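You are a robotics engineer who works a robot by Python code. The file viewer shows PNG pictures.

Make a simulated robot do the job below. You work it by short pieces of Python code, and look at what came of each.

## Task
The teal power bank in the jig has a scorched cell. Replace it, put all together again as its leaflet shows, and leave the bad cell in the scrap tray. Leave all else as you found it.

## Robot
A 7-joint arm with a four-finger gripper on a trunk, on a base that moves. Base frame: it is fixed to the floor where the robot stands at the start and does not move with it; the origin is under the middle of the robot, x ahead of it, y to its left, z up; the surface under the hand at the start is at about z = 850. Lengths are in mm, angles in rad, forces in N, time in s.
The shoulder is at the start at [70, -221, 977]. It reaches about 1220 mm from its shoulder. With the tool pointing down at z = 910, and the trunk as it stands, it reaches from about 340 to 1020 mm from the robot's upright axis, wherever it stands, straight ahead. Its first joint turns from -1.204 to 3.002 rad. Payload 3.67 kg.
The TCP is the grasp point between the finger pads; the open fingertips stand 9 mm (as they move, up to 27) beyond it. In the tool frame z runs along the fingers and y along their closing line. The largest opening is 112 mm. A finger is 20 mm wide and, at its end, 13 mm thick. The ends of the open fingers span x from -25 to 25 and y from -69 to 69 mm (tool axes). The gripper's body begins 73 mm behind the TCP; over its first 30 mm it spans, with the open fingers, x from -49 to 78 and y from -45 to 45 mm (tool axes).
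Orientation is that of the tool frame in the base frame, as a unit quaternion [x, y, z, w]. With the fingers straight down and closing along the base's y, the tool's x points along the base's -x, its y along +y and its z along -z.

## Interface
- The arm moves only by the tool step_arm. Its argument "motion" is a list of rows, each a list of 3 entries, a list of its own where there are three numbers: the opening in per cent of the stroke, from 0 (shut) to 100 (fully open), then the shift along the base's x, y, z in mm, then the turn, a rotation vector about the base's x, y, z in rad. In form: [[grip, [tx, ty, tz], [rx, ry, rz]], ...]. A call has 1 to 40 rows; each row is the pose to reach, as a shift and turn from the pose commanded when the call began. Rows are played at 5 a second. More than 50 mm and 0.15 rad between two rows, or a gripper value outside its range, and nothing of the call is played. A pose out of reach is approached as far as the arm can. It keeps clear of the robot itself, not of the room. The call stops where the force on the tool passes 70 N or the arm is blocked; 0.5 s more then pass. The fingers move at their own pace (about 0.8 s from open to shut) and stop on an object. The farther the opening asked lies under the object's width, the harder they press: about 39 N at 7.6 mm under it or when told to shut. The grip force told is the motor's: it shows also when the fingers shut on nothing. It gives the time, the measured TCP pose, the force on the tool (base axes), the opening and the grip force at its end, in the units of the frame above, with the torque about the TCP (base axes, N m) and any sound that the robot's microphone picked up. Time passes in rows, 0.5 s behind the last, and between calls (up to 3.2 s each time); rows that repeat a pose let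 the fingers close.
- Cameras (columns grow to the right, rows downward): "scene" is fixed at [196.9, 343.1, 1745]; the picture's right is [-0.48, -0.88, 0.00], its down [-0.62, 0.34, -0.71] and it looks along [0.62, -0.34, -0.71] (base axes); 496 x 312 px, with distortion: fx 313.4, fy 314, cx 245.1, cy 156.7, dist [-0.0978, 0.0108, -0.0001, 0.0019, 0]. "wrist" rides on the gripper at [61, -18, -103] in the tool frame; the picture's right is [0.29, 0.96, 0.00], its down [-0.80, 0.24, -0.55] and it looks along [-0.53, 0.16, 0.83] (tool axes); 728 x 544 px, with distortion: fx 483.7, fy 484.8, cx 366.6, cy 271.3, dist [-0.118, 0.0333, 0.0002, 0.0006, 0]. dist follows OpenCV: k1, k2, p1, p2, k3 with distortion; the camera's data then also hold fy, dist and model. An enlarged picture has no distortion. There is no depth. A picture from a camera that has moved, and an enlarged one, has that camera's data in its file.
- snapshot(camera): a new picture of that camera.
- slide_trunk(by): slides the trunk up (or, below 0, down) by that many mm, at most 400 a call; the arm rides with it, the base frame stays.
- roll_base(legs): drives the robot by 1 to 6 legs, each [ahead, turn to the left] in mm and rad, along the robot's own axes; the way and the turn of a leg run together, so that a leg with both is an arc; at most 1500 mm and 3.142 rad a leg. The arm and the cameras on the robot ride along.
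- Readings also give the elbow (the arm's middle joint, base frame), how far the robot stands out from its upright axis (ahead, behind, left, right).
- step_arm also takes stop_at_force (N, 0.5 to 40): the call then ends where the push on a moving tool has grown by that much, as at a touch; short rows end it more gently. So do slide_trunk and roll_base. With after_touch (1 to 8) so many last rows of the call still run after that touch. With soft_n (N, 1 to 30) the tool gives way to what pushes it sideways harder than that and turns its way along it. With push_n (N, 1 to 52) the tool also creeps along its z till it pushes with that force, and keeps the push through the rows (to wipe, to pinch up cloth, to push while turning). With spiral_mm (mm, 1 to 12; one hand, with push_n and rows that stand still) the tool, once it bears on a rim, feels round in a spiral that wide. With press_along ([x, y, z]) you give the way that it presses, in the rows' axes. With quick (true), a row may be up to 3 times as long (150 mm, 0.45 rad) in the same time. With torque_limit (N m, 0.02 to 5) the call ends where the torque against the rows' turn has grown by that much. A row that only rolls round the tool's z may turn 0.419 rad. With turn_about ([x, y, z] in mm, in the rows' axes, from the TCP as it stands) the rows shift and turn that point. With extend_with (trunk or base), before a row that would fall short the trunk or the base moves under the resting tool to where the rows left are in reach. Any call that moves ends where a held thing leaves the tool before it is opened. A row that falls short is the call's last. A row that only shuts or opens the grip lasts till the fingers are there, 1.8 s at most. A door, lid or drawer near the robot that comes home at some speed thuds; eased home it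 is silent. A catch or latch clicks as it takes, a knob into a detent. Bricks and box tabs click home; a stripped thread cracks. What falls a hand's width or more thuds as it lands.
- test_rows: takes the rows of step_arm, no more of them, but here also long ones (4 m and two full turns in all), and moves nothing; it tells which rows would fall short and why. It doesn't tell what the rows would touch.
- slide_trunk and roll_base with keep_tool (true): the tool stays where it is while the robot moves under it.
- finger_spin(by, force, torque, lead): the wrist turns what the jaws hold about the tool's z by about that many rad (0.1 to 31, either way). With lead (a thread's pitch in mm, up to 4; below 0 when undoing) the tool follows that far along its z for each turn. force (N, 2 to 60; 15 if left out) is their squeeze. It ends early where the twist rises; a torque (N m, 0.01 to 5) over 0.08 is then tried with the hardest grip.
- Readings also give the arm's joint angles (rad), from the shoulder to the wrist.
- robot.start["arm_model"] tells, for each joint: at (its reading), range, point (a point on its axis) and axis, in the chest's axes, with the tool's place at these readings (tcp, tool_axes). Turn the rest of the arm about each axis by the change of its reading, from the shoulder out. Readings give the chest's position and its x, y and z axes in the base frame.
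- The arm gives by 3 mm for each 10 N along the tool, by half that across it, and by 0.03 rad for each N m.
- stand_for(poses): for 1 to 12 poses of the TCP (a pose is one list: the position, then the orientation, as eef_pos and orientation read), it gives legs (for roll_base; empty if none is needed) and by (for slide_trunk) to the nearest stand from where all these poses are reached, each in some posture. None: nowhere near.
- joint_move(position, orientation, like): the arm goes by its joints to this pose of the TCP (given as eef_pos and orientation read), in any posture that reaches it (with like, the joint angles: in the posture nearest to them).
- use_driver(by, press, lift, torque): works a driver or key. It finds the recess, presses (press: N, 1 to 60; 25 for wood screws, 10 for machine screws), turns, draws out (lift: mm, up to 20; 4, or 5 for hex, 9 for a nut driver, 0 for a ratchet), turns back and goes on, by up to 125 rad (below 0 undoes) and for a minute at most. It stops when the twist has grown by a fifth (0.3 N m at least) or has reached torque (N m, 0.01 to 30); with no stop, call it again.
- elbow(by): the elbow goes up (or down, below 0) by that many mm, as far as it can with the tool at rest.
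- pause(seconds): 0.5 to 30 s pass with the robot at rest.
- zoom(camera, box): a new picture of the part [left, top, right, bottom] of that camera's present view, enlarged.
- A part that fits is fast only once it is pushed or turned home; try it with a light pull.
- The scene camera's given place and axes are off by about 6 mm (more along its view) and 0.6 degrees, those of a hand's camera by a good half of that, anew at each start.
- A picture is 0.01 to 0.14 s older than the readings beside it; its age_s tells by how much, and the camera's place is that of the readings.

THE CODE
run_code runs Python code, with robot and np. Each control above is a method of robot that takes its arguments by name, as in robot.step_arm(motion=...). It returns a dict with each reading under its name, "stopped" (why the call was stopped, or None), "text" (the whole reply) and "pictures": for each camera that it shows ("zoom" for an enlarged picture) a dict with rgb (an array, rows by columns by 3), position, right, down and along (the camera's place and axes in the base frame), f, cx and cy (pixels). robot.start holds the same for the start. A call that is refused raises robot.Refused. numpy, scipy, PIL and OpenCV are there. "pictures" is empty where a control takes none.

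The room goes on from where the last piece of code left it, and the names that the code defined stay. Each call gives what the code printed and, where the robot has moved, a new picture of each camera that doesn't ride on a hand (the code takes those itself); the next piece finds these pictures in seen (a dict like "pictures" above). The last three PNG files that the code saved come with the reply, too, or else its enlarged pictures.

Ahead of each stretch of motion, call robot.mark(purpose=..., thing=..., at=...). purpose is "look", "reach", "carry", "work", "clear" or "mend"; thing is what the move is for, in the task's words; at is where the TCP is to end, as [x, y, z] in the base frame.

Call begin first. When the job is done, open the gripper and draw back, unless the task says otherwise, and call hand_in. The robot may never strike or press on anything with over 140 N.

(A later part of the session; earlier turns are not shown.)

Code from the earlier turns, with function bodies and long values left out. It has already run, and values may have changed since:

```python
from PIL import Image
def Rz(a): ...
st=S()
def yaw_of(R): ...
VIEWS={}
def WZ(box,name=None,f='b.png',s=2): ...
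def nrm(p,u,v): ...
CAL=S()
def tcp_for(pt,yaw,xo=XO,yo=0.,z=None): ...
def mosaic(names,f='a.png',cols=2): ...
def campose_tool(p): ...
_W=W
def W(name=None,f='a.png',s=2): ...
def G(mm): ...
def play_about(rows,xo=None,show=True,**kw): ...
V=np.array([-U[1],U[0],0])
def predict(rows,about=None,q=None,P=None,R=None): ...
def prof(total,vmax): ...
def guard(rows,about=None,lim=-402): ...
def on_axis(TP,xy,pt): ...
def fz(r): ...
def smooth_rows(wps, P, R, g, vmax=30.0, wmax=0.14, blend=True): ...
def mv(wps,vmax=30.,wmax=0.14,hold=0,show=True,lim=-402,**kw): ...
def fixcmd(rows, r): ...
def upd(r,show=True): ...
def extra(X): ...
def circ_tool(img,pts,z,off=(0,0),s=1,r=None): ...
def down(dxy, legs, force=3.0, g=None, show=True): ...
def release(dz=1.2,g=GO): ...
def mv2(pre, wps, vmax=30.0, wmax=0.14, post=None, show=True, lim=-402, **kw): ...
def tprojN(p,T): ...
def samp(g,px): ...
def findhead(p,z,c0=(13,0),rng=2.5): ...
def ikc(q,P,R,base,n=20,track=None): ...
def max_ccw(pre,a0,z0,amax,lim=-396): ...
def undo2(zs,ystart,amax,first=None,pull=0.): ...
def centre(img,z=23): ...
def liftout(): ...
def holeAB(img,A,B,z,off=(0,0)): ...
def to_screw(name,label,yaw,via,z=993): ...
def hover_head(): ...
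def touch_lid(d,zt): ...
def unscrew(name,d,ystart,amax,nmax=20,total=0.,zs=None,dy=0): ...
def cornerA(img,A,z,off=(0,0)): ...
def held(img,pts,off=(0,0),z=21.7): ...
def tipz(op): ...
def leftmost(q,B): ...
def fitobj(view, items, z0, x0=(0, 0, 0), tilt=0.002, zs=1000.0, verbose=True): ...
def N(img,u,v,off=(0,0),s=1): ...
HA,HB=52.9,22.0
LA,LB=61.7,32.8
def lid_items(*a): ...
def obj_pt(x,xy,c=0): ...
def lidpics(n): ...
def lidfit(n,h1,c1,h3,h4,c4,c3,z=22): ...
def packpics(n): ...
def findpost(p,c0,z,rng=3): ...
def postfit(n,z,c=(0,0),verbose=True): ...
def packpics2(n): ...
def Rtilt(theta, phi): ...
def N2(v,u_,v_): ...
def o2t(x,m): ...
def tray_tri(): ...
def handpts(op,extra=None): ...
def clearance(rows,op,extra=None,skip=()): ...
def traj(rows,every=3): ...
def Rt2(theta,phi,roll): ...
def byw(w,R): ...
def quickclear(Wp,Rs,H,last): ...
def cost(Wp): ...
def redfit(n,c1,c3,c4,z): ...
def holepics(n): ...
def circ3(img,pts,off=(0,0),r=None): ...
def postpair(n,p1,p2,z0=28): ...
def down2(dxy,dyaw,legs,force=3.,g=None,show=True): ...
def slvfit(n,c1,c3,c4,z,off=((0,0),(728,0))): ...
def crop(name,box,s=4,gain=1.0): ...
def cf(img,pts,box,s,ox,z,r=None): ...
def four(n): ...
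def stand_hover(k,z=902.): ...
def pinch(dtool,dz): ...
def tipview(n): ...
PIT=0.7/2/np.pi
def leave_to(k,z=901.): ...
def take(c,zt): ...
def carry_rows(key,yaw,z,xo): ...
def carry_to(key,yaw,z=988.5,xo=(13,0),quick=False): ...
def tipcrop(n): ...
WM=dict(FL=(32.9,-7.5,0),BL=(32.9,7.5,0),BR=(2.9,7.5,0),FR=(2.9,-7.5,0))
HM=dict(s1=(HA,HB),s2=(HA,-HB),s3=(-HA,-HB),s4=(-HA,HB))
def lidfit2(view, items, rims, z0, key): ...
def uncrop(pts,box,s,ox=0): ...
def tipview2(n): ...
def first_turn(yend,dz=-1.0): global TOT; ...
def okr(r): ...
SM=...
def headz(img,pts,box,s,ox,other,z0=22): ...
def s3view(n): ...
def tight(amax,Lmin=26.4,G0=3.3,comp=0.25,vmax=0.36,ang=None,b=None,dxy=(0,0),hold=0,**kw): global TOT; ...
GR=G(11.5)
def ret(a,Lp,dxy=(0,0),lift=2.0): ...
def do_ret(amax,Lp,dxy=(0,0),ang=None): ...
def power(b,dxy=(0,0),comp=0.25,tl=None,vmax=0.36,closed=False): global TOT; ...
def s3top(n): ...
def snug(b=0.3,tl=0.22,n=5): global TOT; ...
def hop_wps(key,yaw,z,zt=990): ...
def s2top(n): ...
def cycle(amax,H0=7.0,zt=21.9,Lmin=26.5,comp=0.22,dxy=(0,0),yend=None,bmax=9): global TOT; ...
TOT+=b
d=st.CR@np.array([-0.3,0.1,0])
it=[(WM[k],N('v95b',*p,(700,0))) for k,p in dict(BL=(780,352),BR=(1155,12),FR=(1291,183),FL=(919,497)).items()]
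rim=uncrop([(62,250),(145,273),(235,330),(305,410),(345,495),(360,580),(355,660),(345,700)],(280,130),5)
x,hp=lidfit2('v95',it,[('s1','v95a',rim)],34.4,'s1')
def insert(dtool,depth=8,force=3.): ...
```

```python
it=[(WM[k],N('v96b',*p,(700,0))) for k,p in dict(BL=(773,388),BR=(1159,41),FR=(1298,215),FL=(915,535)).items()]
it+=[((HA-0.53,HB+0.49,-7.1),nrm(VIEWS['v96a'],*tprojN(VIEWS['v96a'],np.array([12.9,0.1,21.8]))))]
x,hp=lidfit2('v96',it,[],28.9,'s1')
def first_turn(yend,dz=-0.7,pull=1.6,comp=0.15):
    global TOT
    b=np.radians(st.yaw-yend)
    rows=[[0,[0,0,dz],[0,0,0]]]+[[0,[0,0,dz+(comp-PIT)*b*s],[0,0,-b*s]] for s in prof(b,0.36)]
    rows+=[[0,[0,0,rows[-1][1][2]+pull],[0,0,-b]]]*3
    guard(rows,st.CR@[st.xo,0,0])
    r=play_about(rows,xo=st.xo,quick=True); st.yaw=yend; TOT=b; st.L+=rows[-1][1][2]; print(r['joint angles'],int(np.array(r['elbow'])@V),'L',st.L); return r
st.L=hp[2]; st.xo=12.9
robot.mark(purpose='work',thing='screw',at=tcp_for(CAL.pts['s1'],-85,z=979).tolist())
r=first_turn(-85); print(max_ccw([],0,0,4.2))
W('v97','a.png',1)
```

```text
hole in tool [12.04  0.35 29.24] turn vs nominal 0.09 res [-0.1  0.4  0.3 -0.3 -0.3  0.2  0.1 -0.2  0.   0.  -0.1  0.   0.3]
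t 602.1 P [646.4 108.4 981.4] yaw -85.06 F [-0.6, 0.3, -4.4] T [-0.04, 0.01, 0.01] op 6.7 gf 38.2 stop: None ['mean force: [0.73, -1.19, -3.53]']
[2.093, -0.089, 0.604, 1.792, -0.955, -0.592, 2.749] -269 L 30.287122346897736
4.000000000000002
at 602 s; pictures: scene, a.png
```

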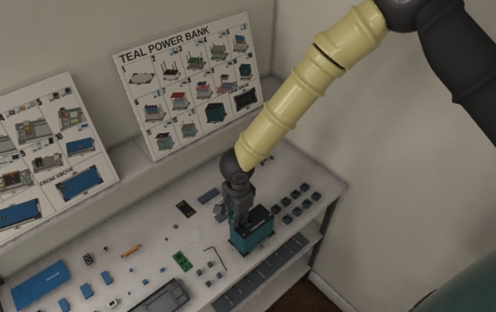

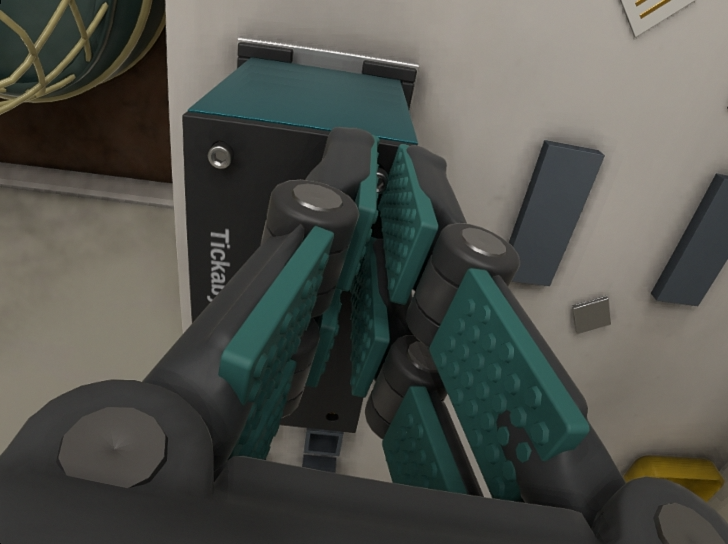

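```python
def ret(a,Lp,dxy=(0,0),lift=2.0):
    dz=Lp-st.L
    if getattr(st,'pulled',False): rows=[[GR,[0,0,0],[0,0,0]]]*2; top=max(0.3,dz+1.5); st.pulled=False
    else: rows=[[0,[0,0,0.7],[0,0,0]],[GR,[0,0,1.6],[0,0,0]]]; top=max(lift,dz+1.5)
    ss=prof(a,0.42)
    rows+=[[GR,[dxy[0]*s,dxy[1]*s,top if i<len(ss)-1 else dz+0.6*(top-dz)],[0,0,a*s]] for i,s in enumerate(ss)]
    rows+=[[GR,[dxy[0],dxy[1],dz],[0,0,a]]]
    return rows
st.pulled=True
for i in range(4):
    r=cycle(min(4.21,np.radians(150-st.yaw)),H0=7.1,zt=21.8,comp=0.18,yend=-95)
    if not okr(r): print('CHECK'); break
print(r['joint angles'],st.yaw)
W('v98',None); WZ([345,140,425,200],'v98a',None); mosaic(['v98','v98a'])
```

```text
a 4.0 b 4.2 tot 7.9 Lp 28.5 t 609.6 z 979.1 F [-0.5, 0.6, 0.6] T [-0.09, -0.02, 0.0] op 5.5 ev -231 [] None
a 4.2 b 4.2 tot 12.1 Lp 28.0 t 616.7 z 980.2 F [-0.6, 1.1, 0.5] T [-0.03, 0.05, 0.03] op 5.5 ev -235 [] None
a 4.2 b 4.2 tot 16.3 Lp 27.5 t 624.2 z 978.6 F [0.5, -0.4, -2.6] T [-0.07, -0.03, -0.02] op 5.5 ev -227 [] None
a 4.2 b 4.2 tot 20.5 Lp 27.1 t 631.3 z 980.0 F [1.0, -0.6, -0.4] T [-0.03, 0.0, -0.02] op 5.5 ev -231 [] None
[2.14, -0.162, 0.538, 1.798, -0.805, -0.517, 2.833] -94.99999999999999
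at 631 s; pictures: scene, a.png
```

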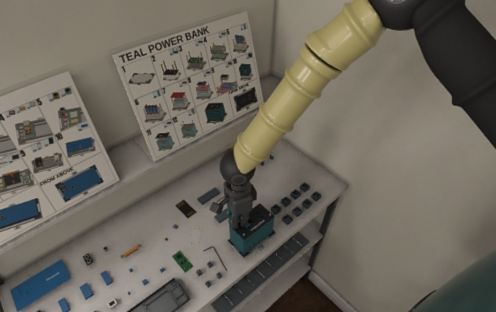

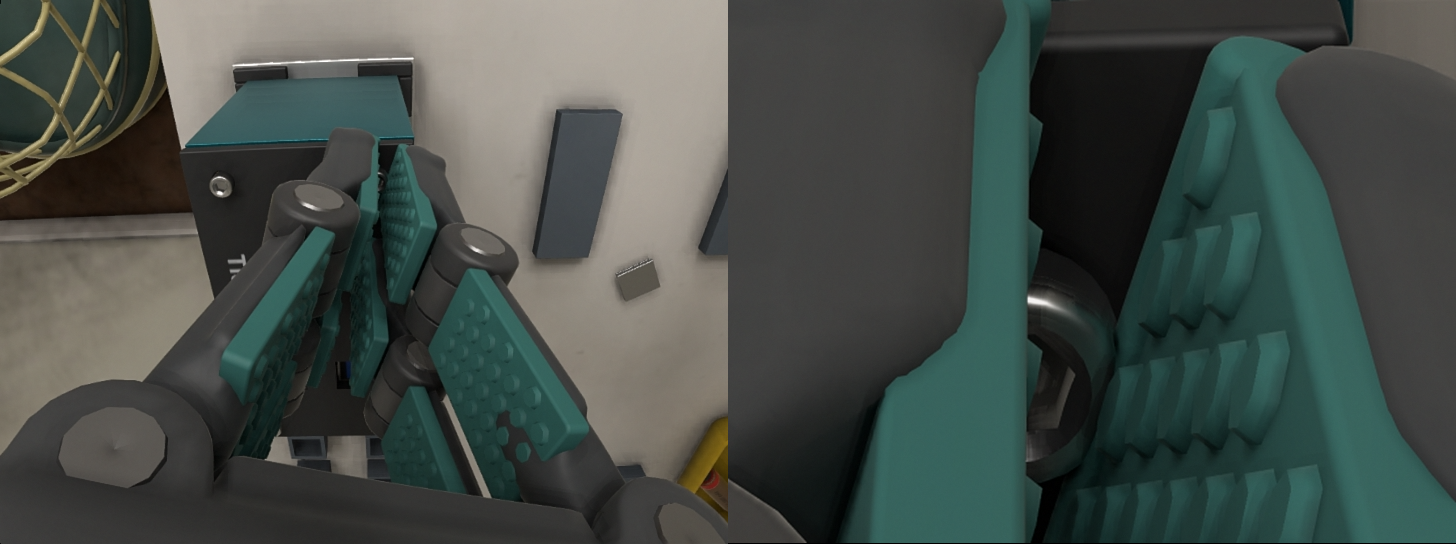

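```python
r=cycle(4.21,H0=7.1,zt=21.8,comp=0.18,yend=-95); assert okr(r)
def seat_stroke(amax,Lp=26.5,comp=0.18,bmax=9):
    r,a=do_ret(amax,Lp)
    WZ([315,115,455,225],'ta',None); c,s,_=findhead(VIEWS['ta'],22.2); print(c,s)
    assert s>0.36 and abs(c[1])<1.3 and 11<c[0]<15.5 and r['contact_force'][2]<6
    st.xo=c[0]; d=st.CR@np.array([0,c[1]*0.7,0])
    r=power(min(a,bmax),d[:2],tl=0.12,vmax=0.25,comp=comp)
    WZ([345,140,425,200],'tb',None); mosaic(['ta','tb']); return r
r=seat_stroke(4.21)
```

```text
a 4.2 b 4.2 tot 24.7 Lp 26.6 t 638.3 z 978.6 F [1.1, -1.1, 0.8] T [0.02, -0.05, 0.0] op 5.5 ev -232 [] None
ret 4.2 t 641.8 z 978.7 F [0.2, 1.1, -0.6] T [-0.03, 0.0, 0.01] op 12.2 ev -389 [] None
[12.75 -0.75] 0.40946938556458273
b 4.20 tot 28.9 t 646.5 z 978.9 F [-1.5, -2.4, 0.1] T [-0.08, -0.01, 0.05] op 6.2 ev -235 [] None
at 647 s; pictures: scene, a.png
```

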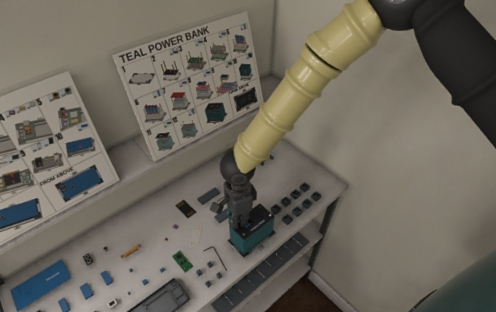

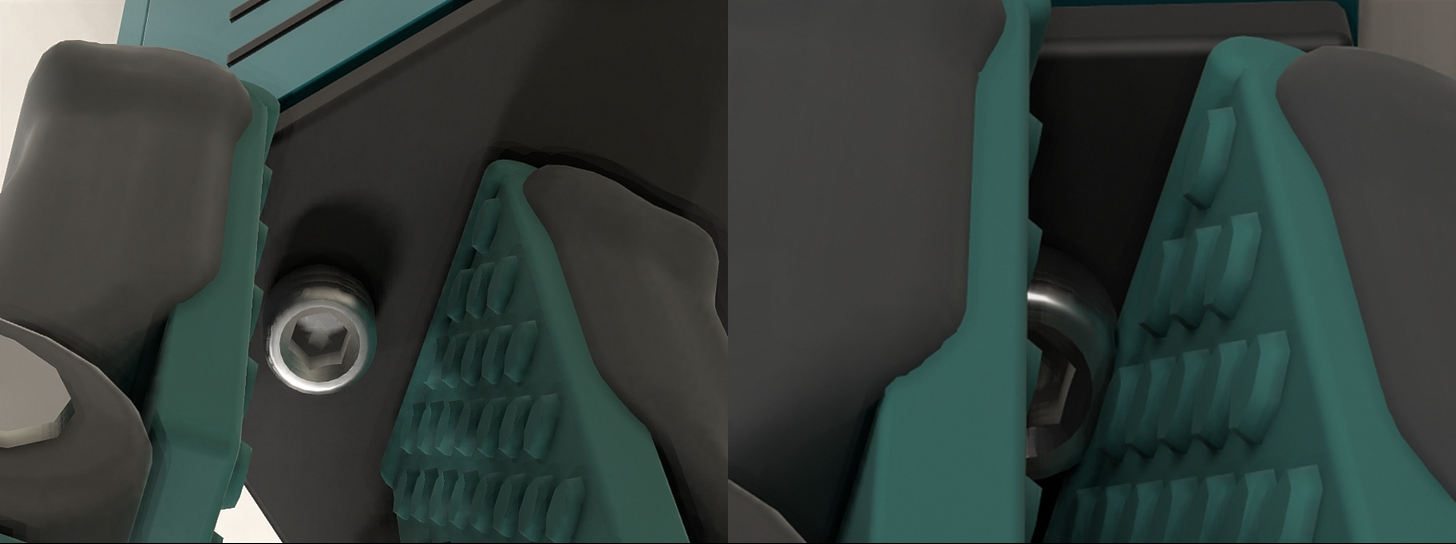

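```python
r=seat_stroke(2.11,Lp=26.7)
```

```text
ret 2.1 t 649.3 z 979.9 F [0.3, 0.2, -0.4] T [-0.02, -0.02, -0.01] op 12.0 ev -346 [] None
[13.53 -0.72] 0.5324194557389659
b 0.58 tot 29.5 t 651.6 z 979.9 F [0.0, -0.1, 1.2] T [0.01, 0.01, -0.02] op 0.0 ev -331 [] stopped in row 7: the held thing left the tool; the commanded pose is now the measured one
at 652 s; pictures: scene, a.png
```

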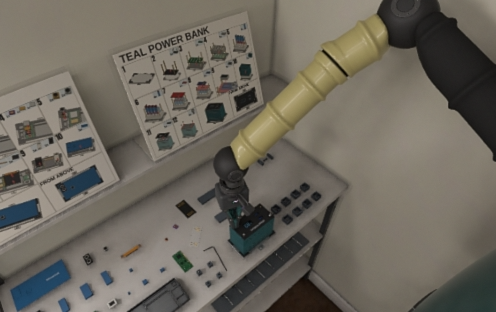

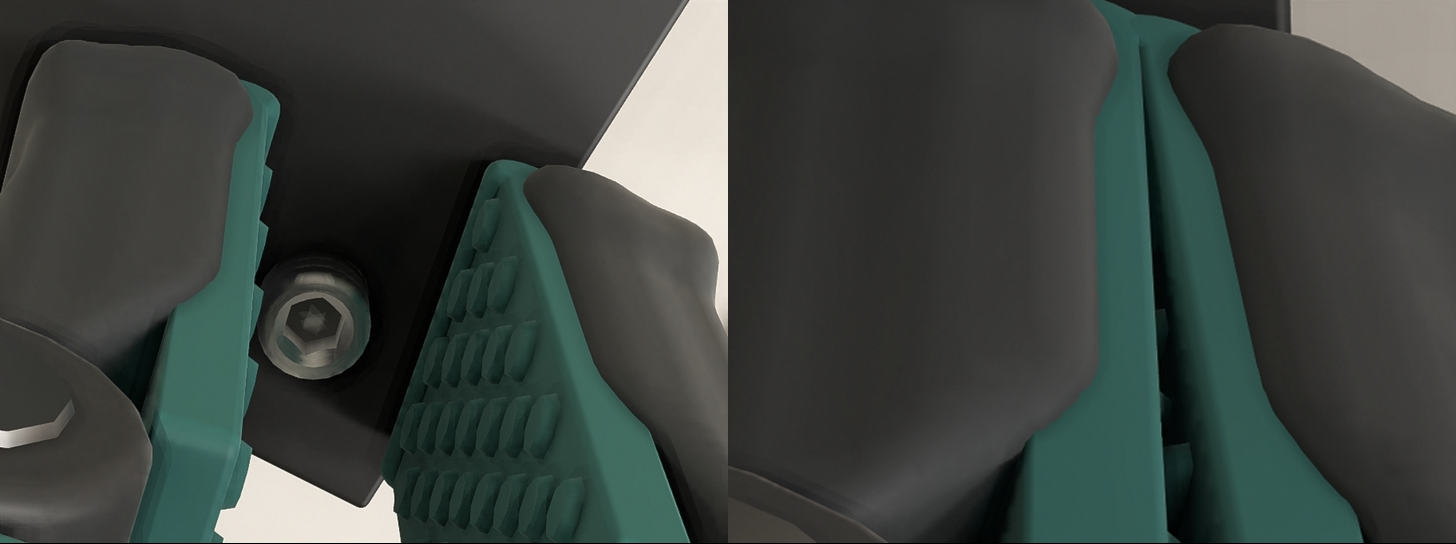

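```python
VIEWS['ta0']=VIEWS['ta']
st.CP=np.mean([st.P,campose_tool(_W(None,None))[0]],0); print(st.yaw,yaw_of(st.R))
robot.mark(purpose='mend',thing='screw',at=(st.CP+[0,0,-3]).tolist())
rows=[[G(7),[0,0,0.6],[0,0,0]],[GR,[0,0,0.6],[0,0,0]]]
r=robot.step_arm(motion=rows); upd(r); st.CP=st.CP+rows[-1][1]; st.g=GR
W('v99',None); WZ([315,115,455,225],'v99a',None); mosaic(['v99','v99a'])
for z in (24.5,25.5,26.5): print(z,findhead(VIEWS['v99a'],z)[:2])
```

```text
-7.895638708671683 -8.146728985722199
t 652.6 P [657.4 118.4 980.3] yaw -8.15 F [0.1, 0.2, -0.2] T [-0.01, 0.01, 0.03] op 12.1 gf 0.0 stop: None []
24.5 (array([12.72, -0.03]), np.float64(0.5581545545269986))
25.5 (array([12.315,  0.125]), np.float64(0.579107445782509))
26.5 (array([11.905,  0.28 ]), np.float64(0.5854332054940421))
at 653 s; pictures: scene, a.png
```

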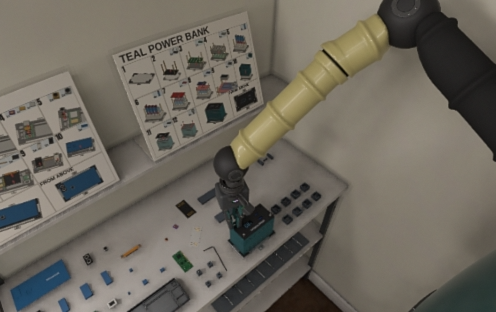

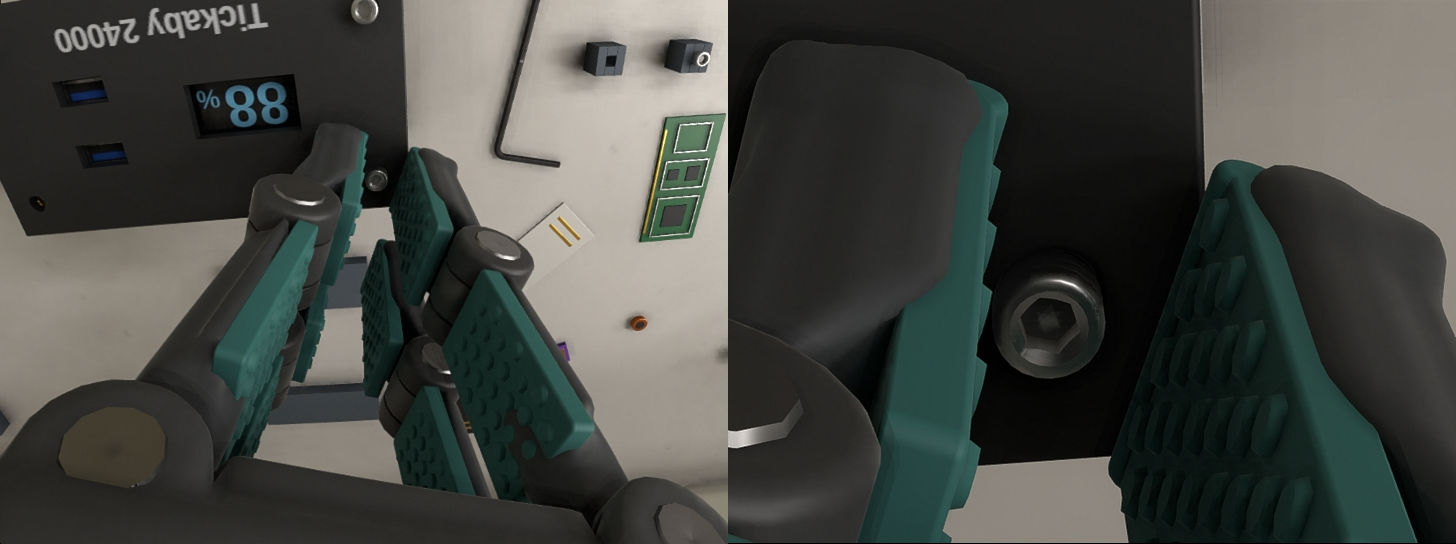

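```python
r=down([0,0],[(1.5,1.5),(4.8,0.55)],force=2.5,g=GR)
WZ([315,115,455,225],'ta',None); c,s,_=findhead(VIEWS['ta'],22.4); print(c,s)
W('v100',None); WZ([170,60,320,172],'v100b',None); WZ([10,170,100,238],'v100c',None); WZ([325,0,415,68],'v100d',None)
Image.fromarray(np.vstack([np.hstack([crop(k,(0,0,728,543),1,1.3) for k in kk]) for kk in (('v100b','v100c'),('v100d','ta'))])).save('a.png')
```

```text
t 654.5 P [658.1 119.3 978.6] yaw -8.15 F [-0.7, 0.6, 0.6] T [0.01, 0.0, 0.01] op 12.1 gf 0.1 stop: stopped in row 7: the force on the tool changed by as much as was asked; the commanded pose now lies on the row's line, as far along as the tool got []
  went down 1.43
[12.22 -0.22] 0.5448788825021572
at 654 s; pictures: scene, a.png
```

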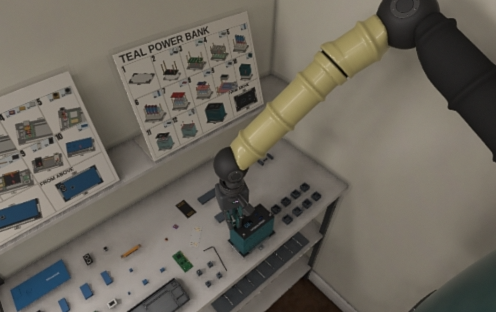

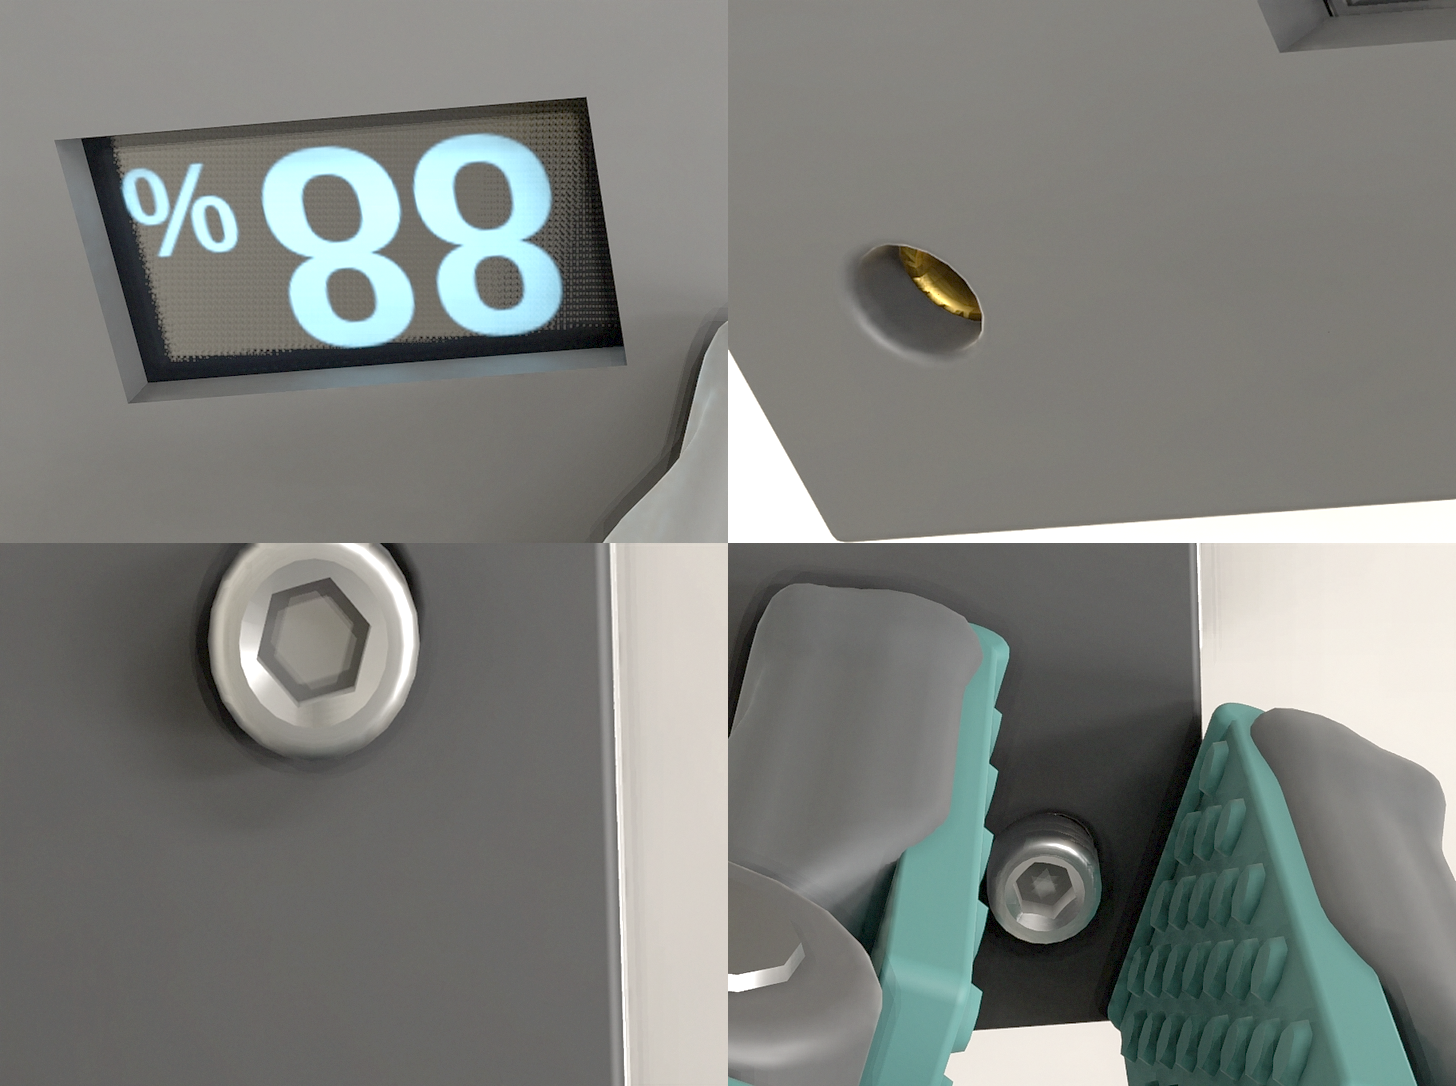

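```python
it=[(WM[k],N('v100b',*p)) for k,p in dict(FR=(54,140),FL=(587,96),BL=(628,365),BR=(128,404)).items()]+[((-HA,HB,0.15),N('v100c',916,302,(728,0))),((-LA,LB,0),N('v100c',836,543,(728,0))),(SM['b3'],N('v100c',1279,53,(728,0)))]
x,hp=lidfit2('v100',it,[],26.4,'s1'); L=hp[2]
print('s2 head in lid',obj_pt(x,N('v100d',314,640,(0,543)),-3.9)[:2]-HM['s2'])
for H in (3.5,4,4.5):
    c,s,_=findhead(VIEWS['ta'],L-H); print(H,c,round(s,2),'in lid',(Rz(-x[3])@(np.r_[c,L-H]-x[:3]))[:2].round(2)-HM['s1'])
```

```text
hole in tool [12.82  0.29 26.3 ] turn vs nominal 0.03 res [-0.2 -0.5  0.3  0.3  0.1  0.4 -0.3 -0.3  0.7 -0.2  0.2  0.1 -0.8  0.3
  0.4 -0.3 -0.3]
s2 head in lid [-0.61262254  0.45924539]
3.5 [12.06  -0.155] 0.55 in lid [-0.69  0.56]
4 [12.25 -0.22] 0.55 in lid [-0.68  0.36]
4.5 [12.47 -0.28] 0.53 in lid [-0.66  0.13]
at 654 s; pictures: none, as the robot has not moved
```

```python
robot.mark(purpose='work',thing='screw',at=tcp_for(CAL.pts['s1'],-57,z=978).tolist())
st.xo=12.2; d=st.CR@np.array([0,-0.15,0]); b=0.85
t=[d[0],d[1],-0.4]
rows=[[0,t,[0,0,0]]]*2+[[0,t,[0,0,-b*s]] for s in prof(b,0.13)]
v=st.CR@np.array([st.xo,0,0]); guard(rows,v); y0=yaw_of(st.R)
r=robot.step_arm(motion=rows,turn_about=v.tolist(),torque_limit=0.22); upd(r); st.g=0
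bb=b if not r['stopped'] else np.radians((y0-yaw_of(st.R)+30)%360-30)
Rn=Rz(-bb); st.CP=st.CP+v+t-Rn@v; st.CR=Rn@st.CR; st.yaw-=np.degrees(bb); print(bb)
WZ([345,140,425,200],'v101a',None)
Image.fromarray(np.hstack([crop(n,(270,200,430,490),3,1.2) for n in ('v98a','v101a')])).save('a.png')
```

```text
t 658.4 P [653.  111.1 978.3] yaw -56.82 F [-1.1, 0.1, 2.8] T [0.04, 0.03, 0.05] op 5.9 gf 37.9 stop: None []
0.85
at 658 s; pictures: scene, a.png
```

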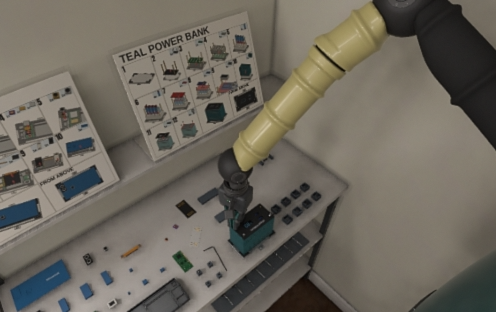

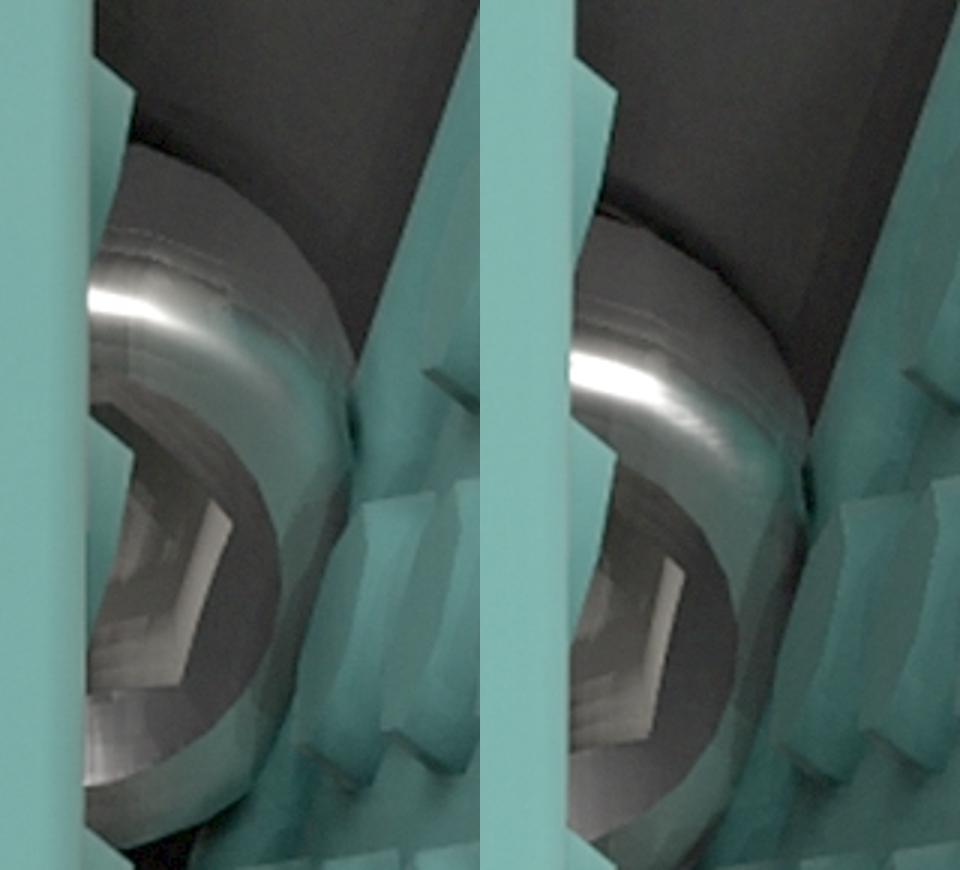

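```python
r=snug(0.2,n=3)
WZ([345,140,425,200],'v102a',None)
Image.fromarray(np.hstack([crop(n,(270,200,430,490),3,1.2) for n in ('v101a','v102a')])).save('a.png')
```

```text
b 0.20 tot 29.7 torque about screw 0.083 t 659.8 z 978.0 F [-1.5, 0.0, 3.5] T [0.02, 0.05, 0.1] op 6.4 ev -268 ['mean force: [-1.48, -0.75, 2.98]'] None
at 660 s; pictures: scene, a.png
```

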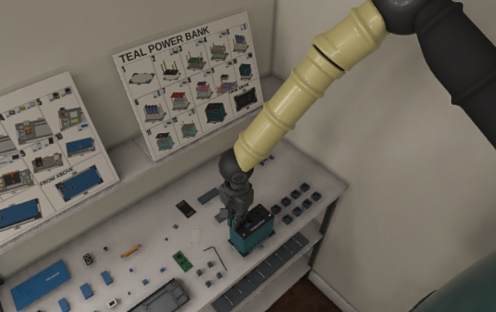

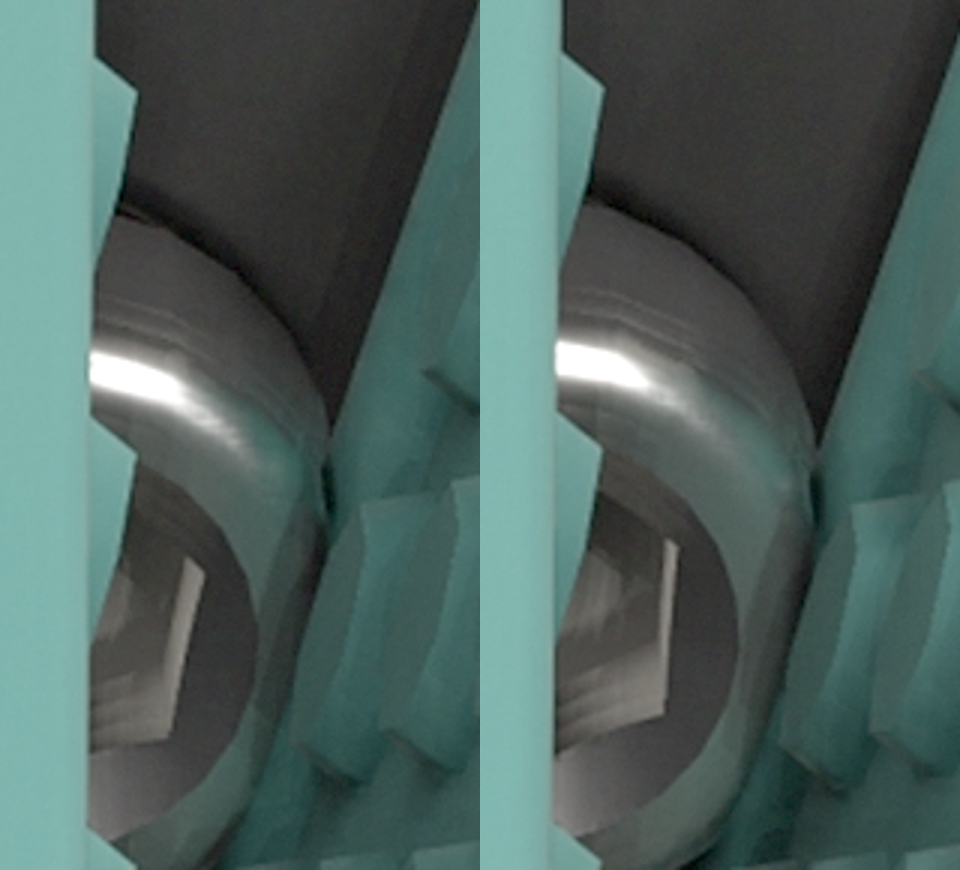

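```python
c,zt=leave_to('hb')
c,s,px=findhead(VIEWS['hova'],zt,c0=(11.5,0),rng=3.5); print(c,s,px)
```

```text
t 662.9 P [605.1 251.5 899.5] yaw -77.66 F [-0.3, -0.2, 0.2] T [0.0, 0.01, 0.0] op 14.0 gf 0.0 stop: None []
  ev -129 wrist u max 656
[11.69  -1.935] 0.4217772399465116 [283.45179217 383.2254895 ] 32.16467221937148
[11.69  -1.935] 0.4217772399465116 [283.45179217 383.2254895 ]
at 663 s; pictures: scene, a.png
```

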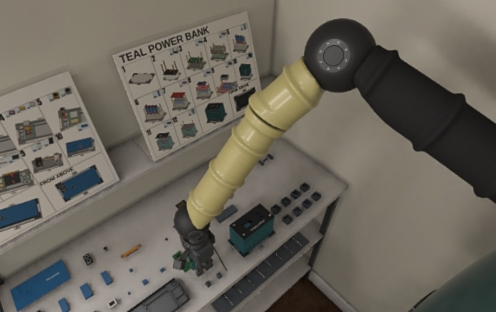

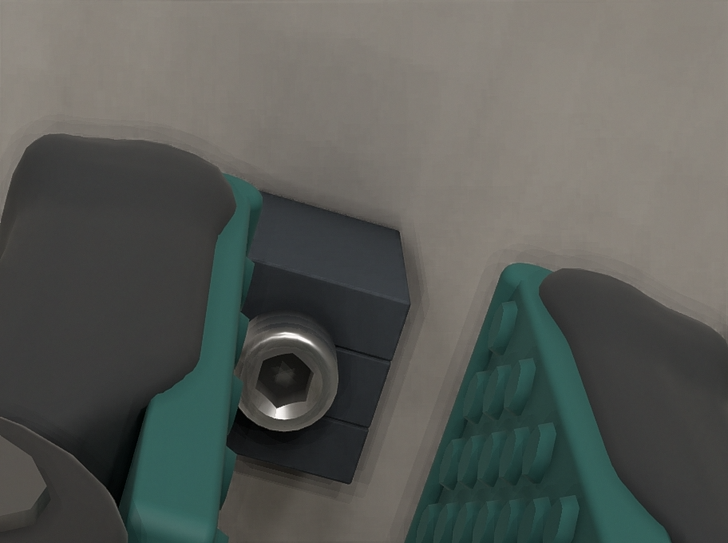

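```python
take(c,32.7)
```

```text
t 664.0 P [604.1 249.9 889.8] yaw -77.66 F [0.3, 0.3, 0.8] T [-0.02, -0.02, -0.01] op 14.0 gf 0.1 stop: None []
head [13.97  0.03] 0.46220608873769253
t 665.2 P [603.7 249.9 890.1] yaw -77.66 F [-0.4, -1.5, 4.3] T [0.0, -0.05, 0.05] op 5.8 gf 38.4 stop: None ['mean force: [-0.61, -1.48, 3.97]']
at 665 s; pictures: scene, a.png
```

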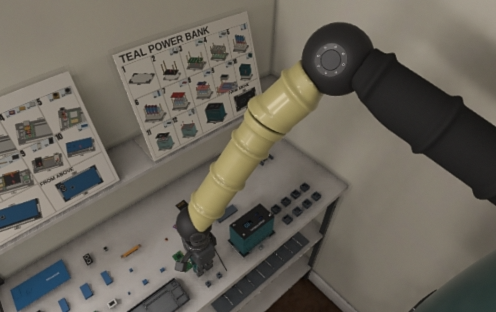

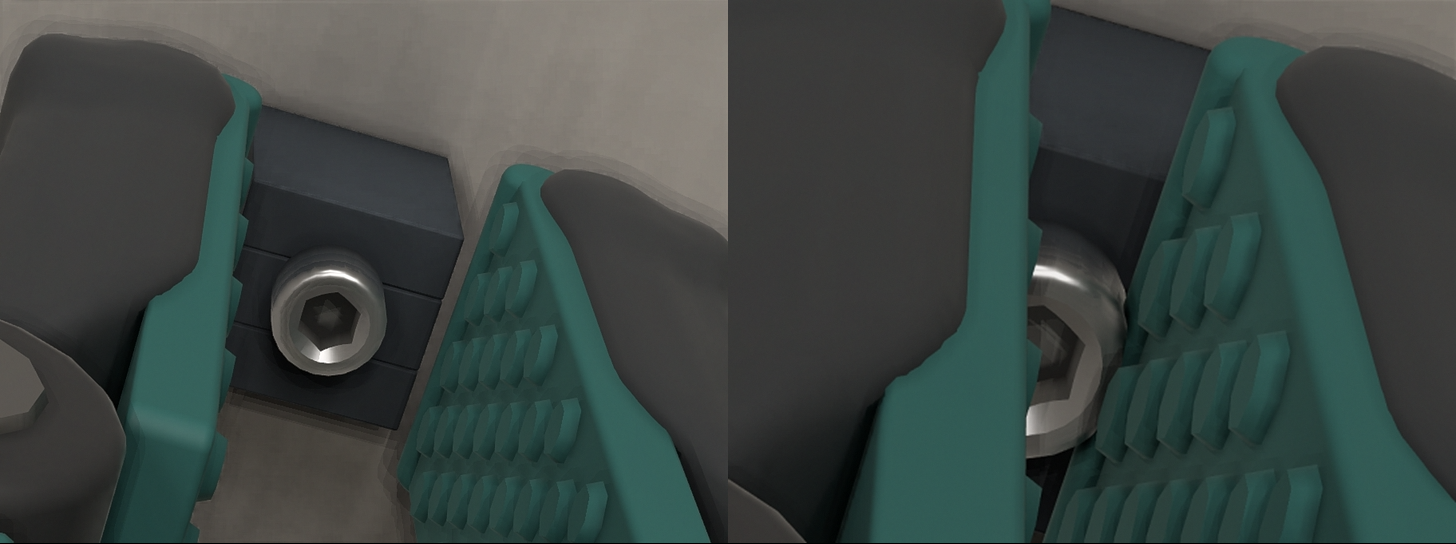

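```python
best=None
for yaw in (0,-15,-30,-45,-60):
    rows,_=smooth_rows(carry_rows('s4',yaw,989.0,(13.8,0)),st.CP,st.CR,0,28,0.14); p=predict(rows); print(yaw,round(p['ev']),round(p['wu']),p['q'].round(2))
    if best is None and p['ev']>-392: best=yaw
r=carry_to('s4',best,z=989.0,xo=(13.8,0))
W('v103','b.png'); WZ([345,140,425,200],'v103a',None); tipcrop('v103a')
```

```text
0 -419 671 [ 1.99  0.21  0.72  1.81 -1.22 -0.78  1.28]
-15 -409 670 [ 2.01  0.19  0.69  1.81 -1.19 -0.75  1.52]
-30 -397 667 [ 2.04  0.16  0.65  1.82 -1.15 -0.7   1.76]
-45 -382 664 [ 2.07  0.13  0.6   1.83 -1.1  -0.66  2.  ]
-60 -364 660 [ 2.09  0.1   0.56  1.84 -1.04 -0.61  2.23]
t 668.9 P [679.9  10.1 989. ] yaw -45.18 F [0.8, 1.0, -0.1] T [0.0, 0.02, 0.0] op 5.8 gf 38.2 stop: None []
  ev -381 wrist u max 663
[2.065, 0.134, 0.604, 1.831, -1.105, -0.656, 1.998]
at 669 s; pictures: scene, b.png, a.png
```

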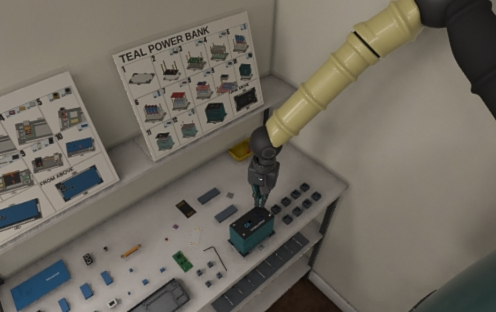

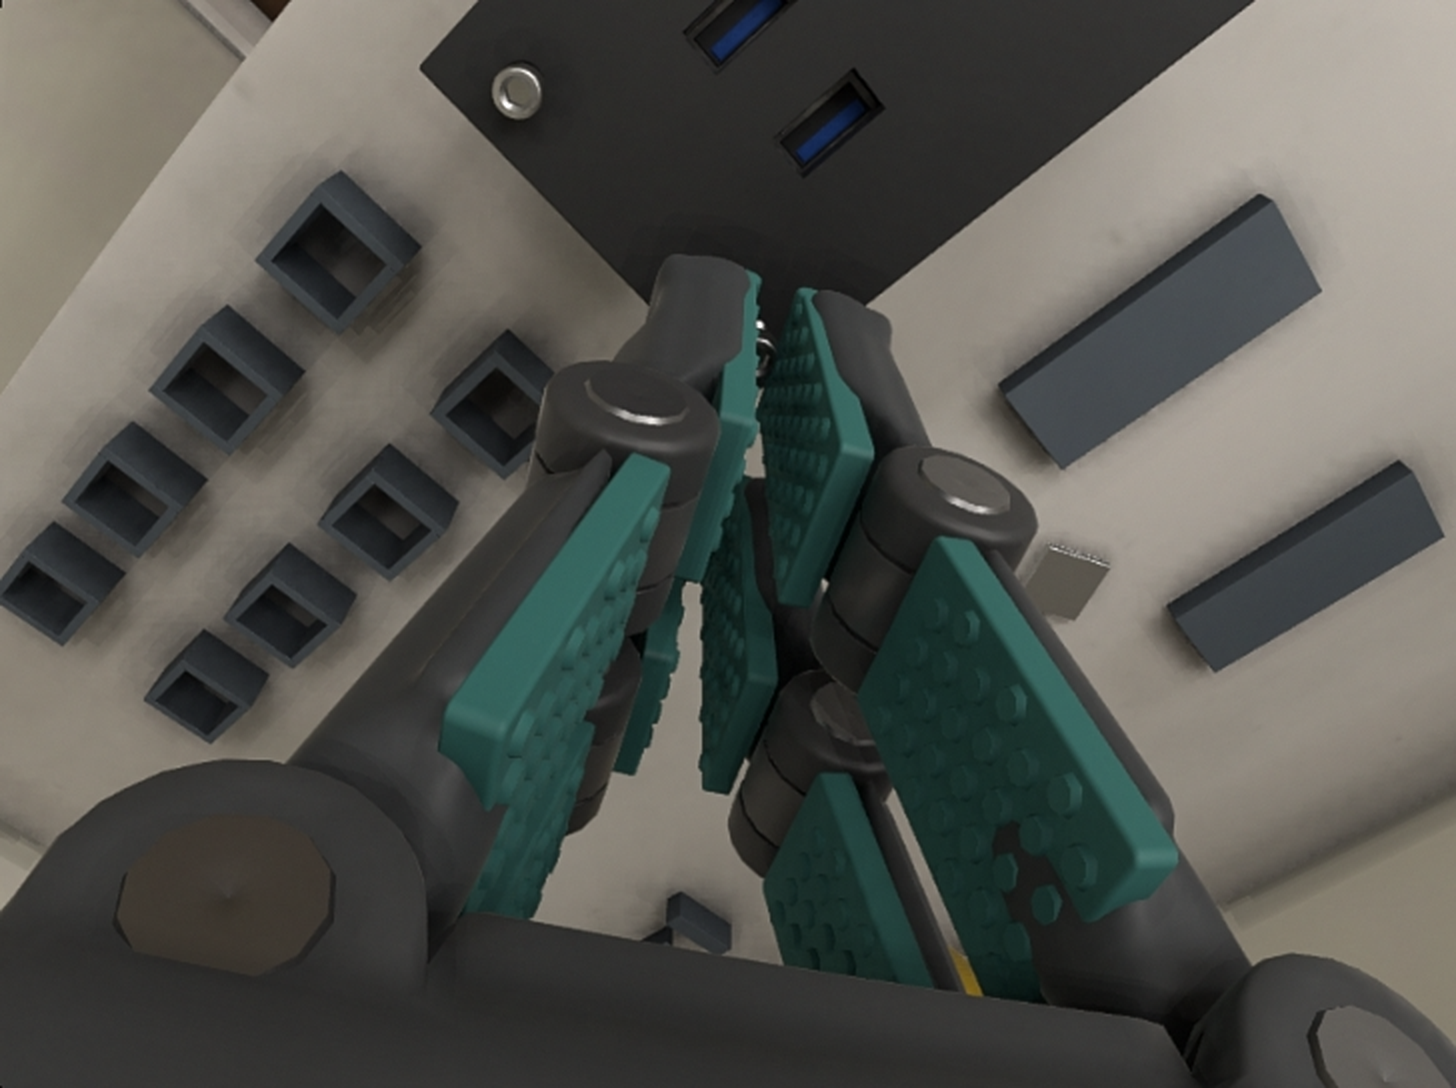

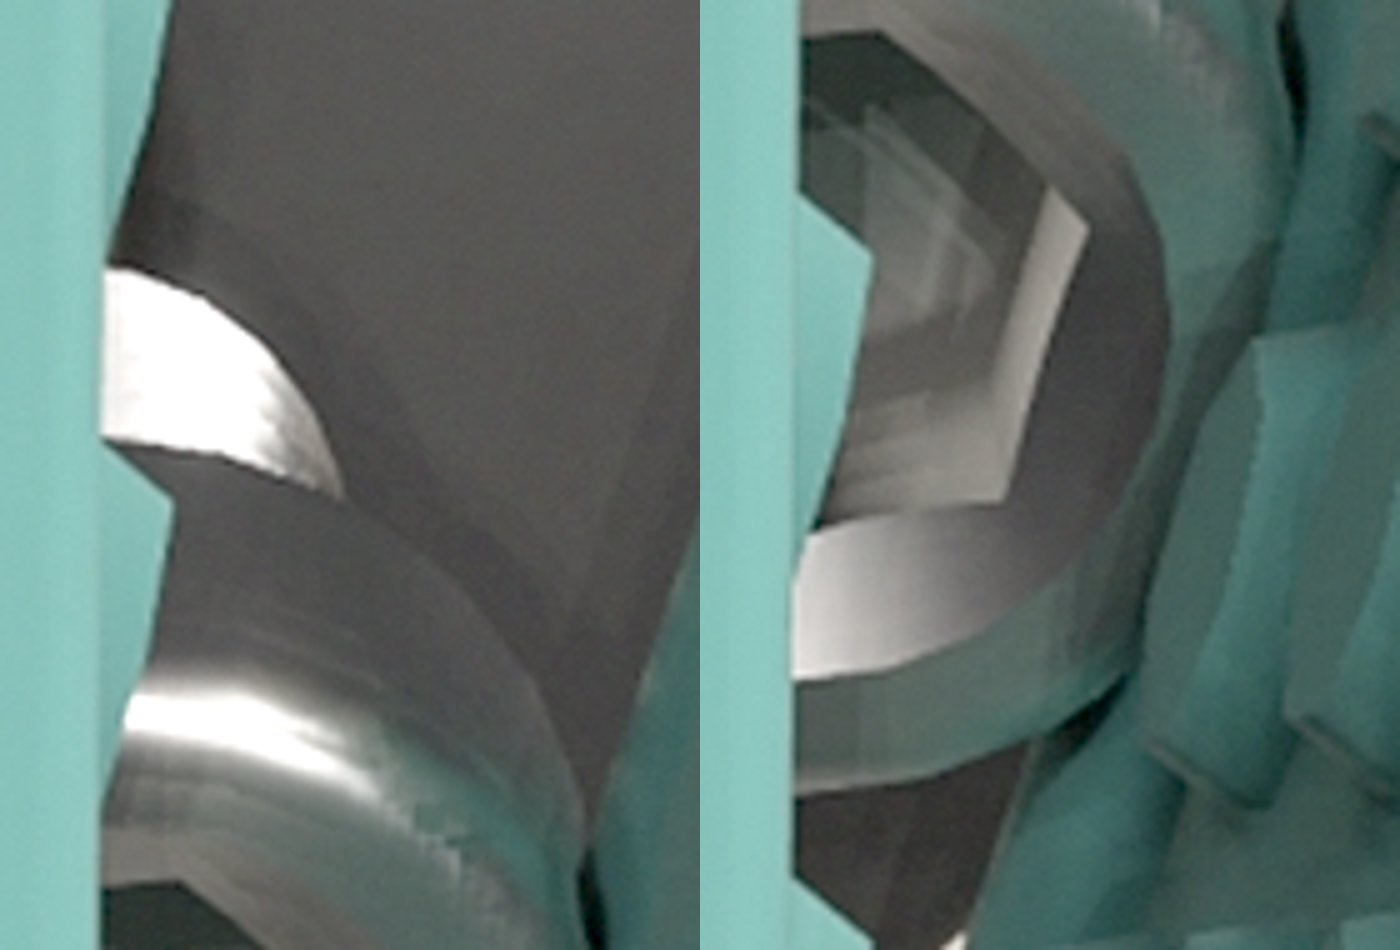

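```python
def s4view(n):
    W(n,None); WZ([345,140,425,200],n+'a',None); WZ([325,0,455,97],n+'b',None); WZ([195,5,295,80],n+'c',None); WZ([425,60,565,165],n+'d',None); WZ([250,90,340,158],n+'e',None)
    Image.fromarray(np.vstack([np.hstack([np.pad(crop(n+k,(0,0,728,543),1,1.3),((0,543-min(543,VIEWS[n+k]['rgb'].shape[0])),(0,728-VIEWS[n+k]['rgb'].shape[1]),(0,0))) for k in kk]) for kk in ('cb','ed')])).save('a.png')
s4view('v103')
```

```text
at 669 s; pictures: a.png
```

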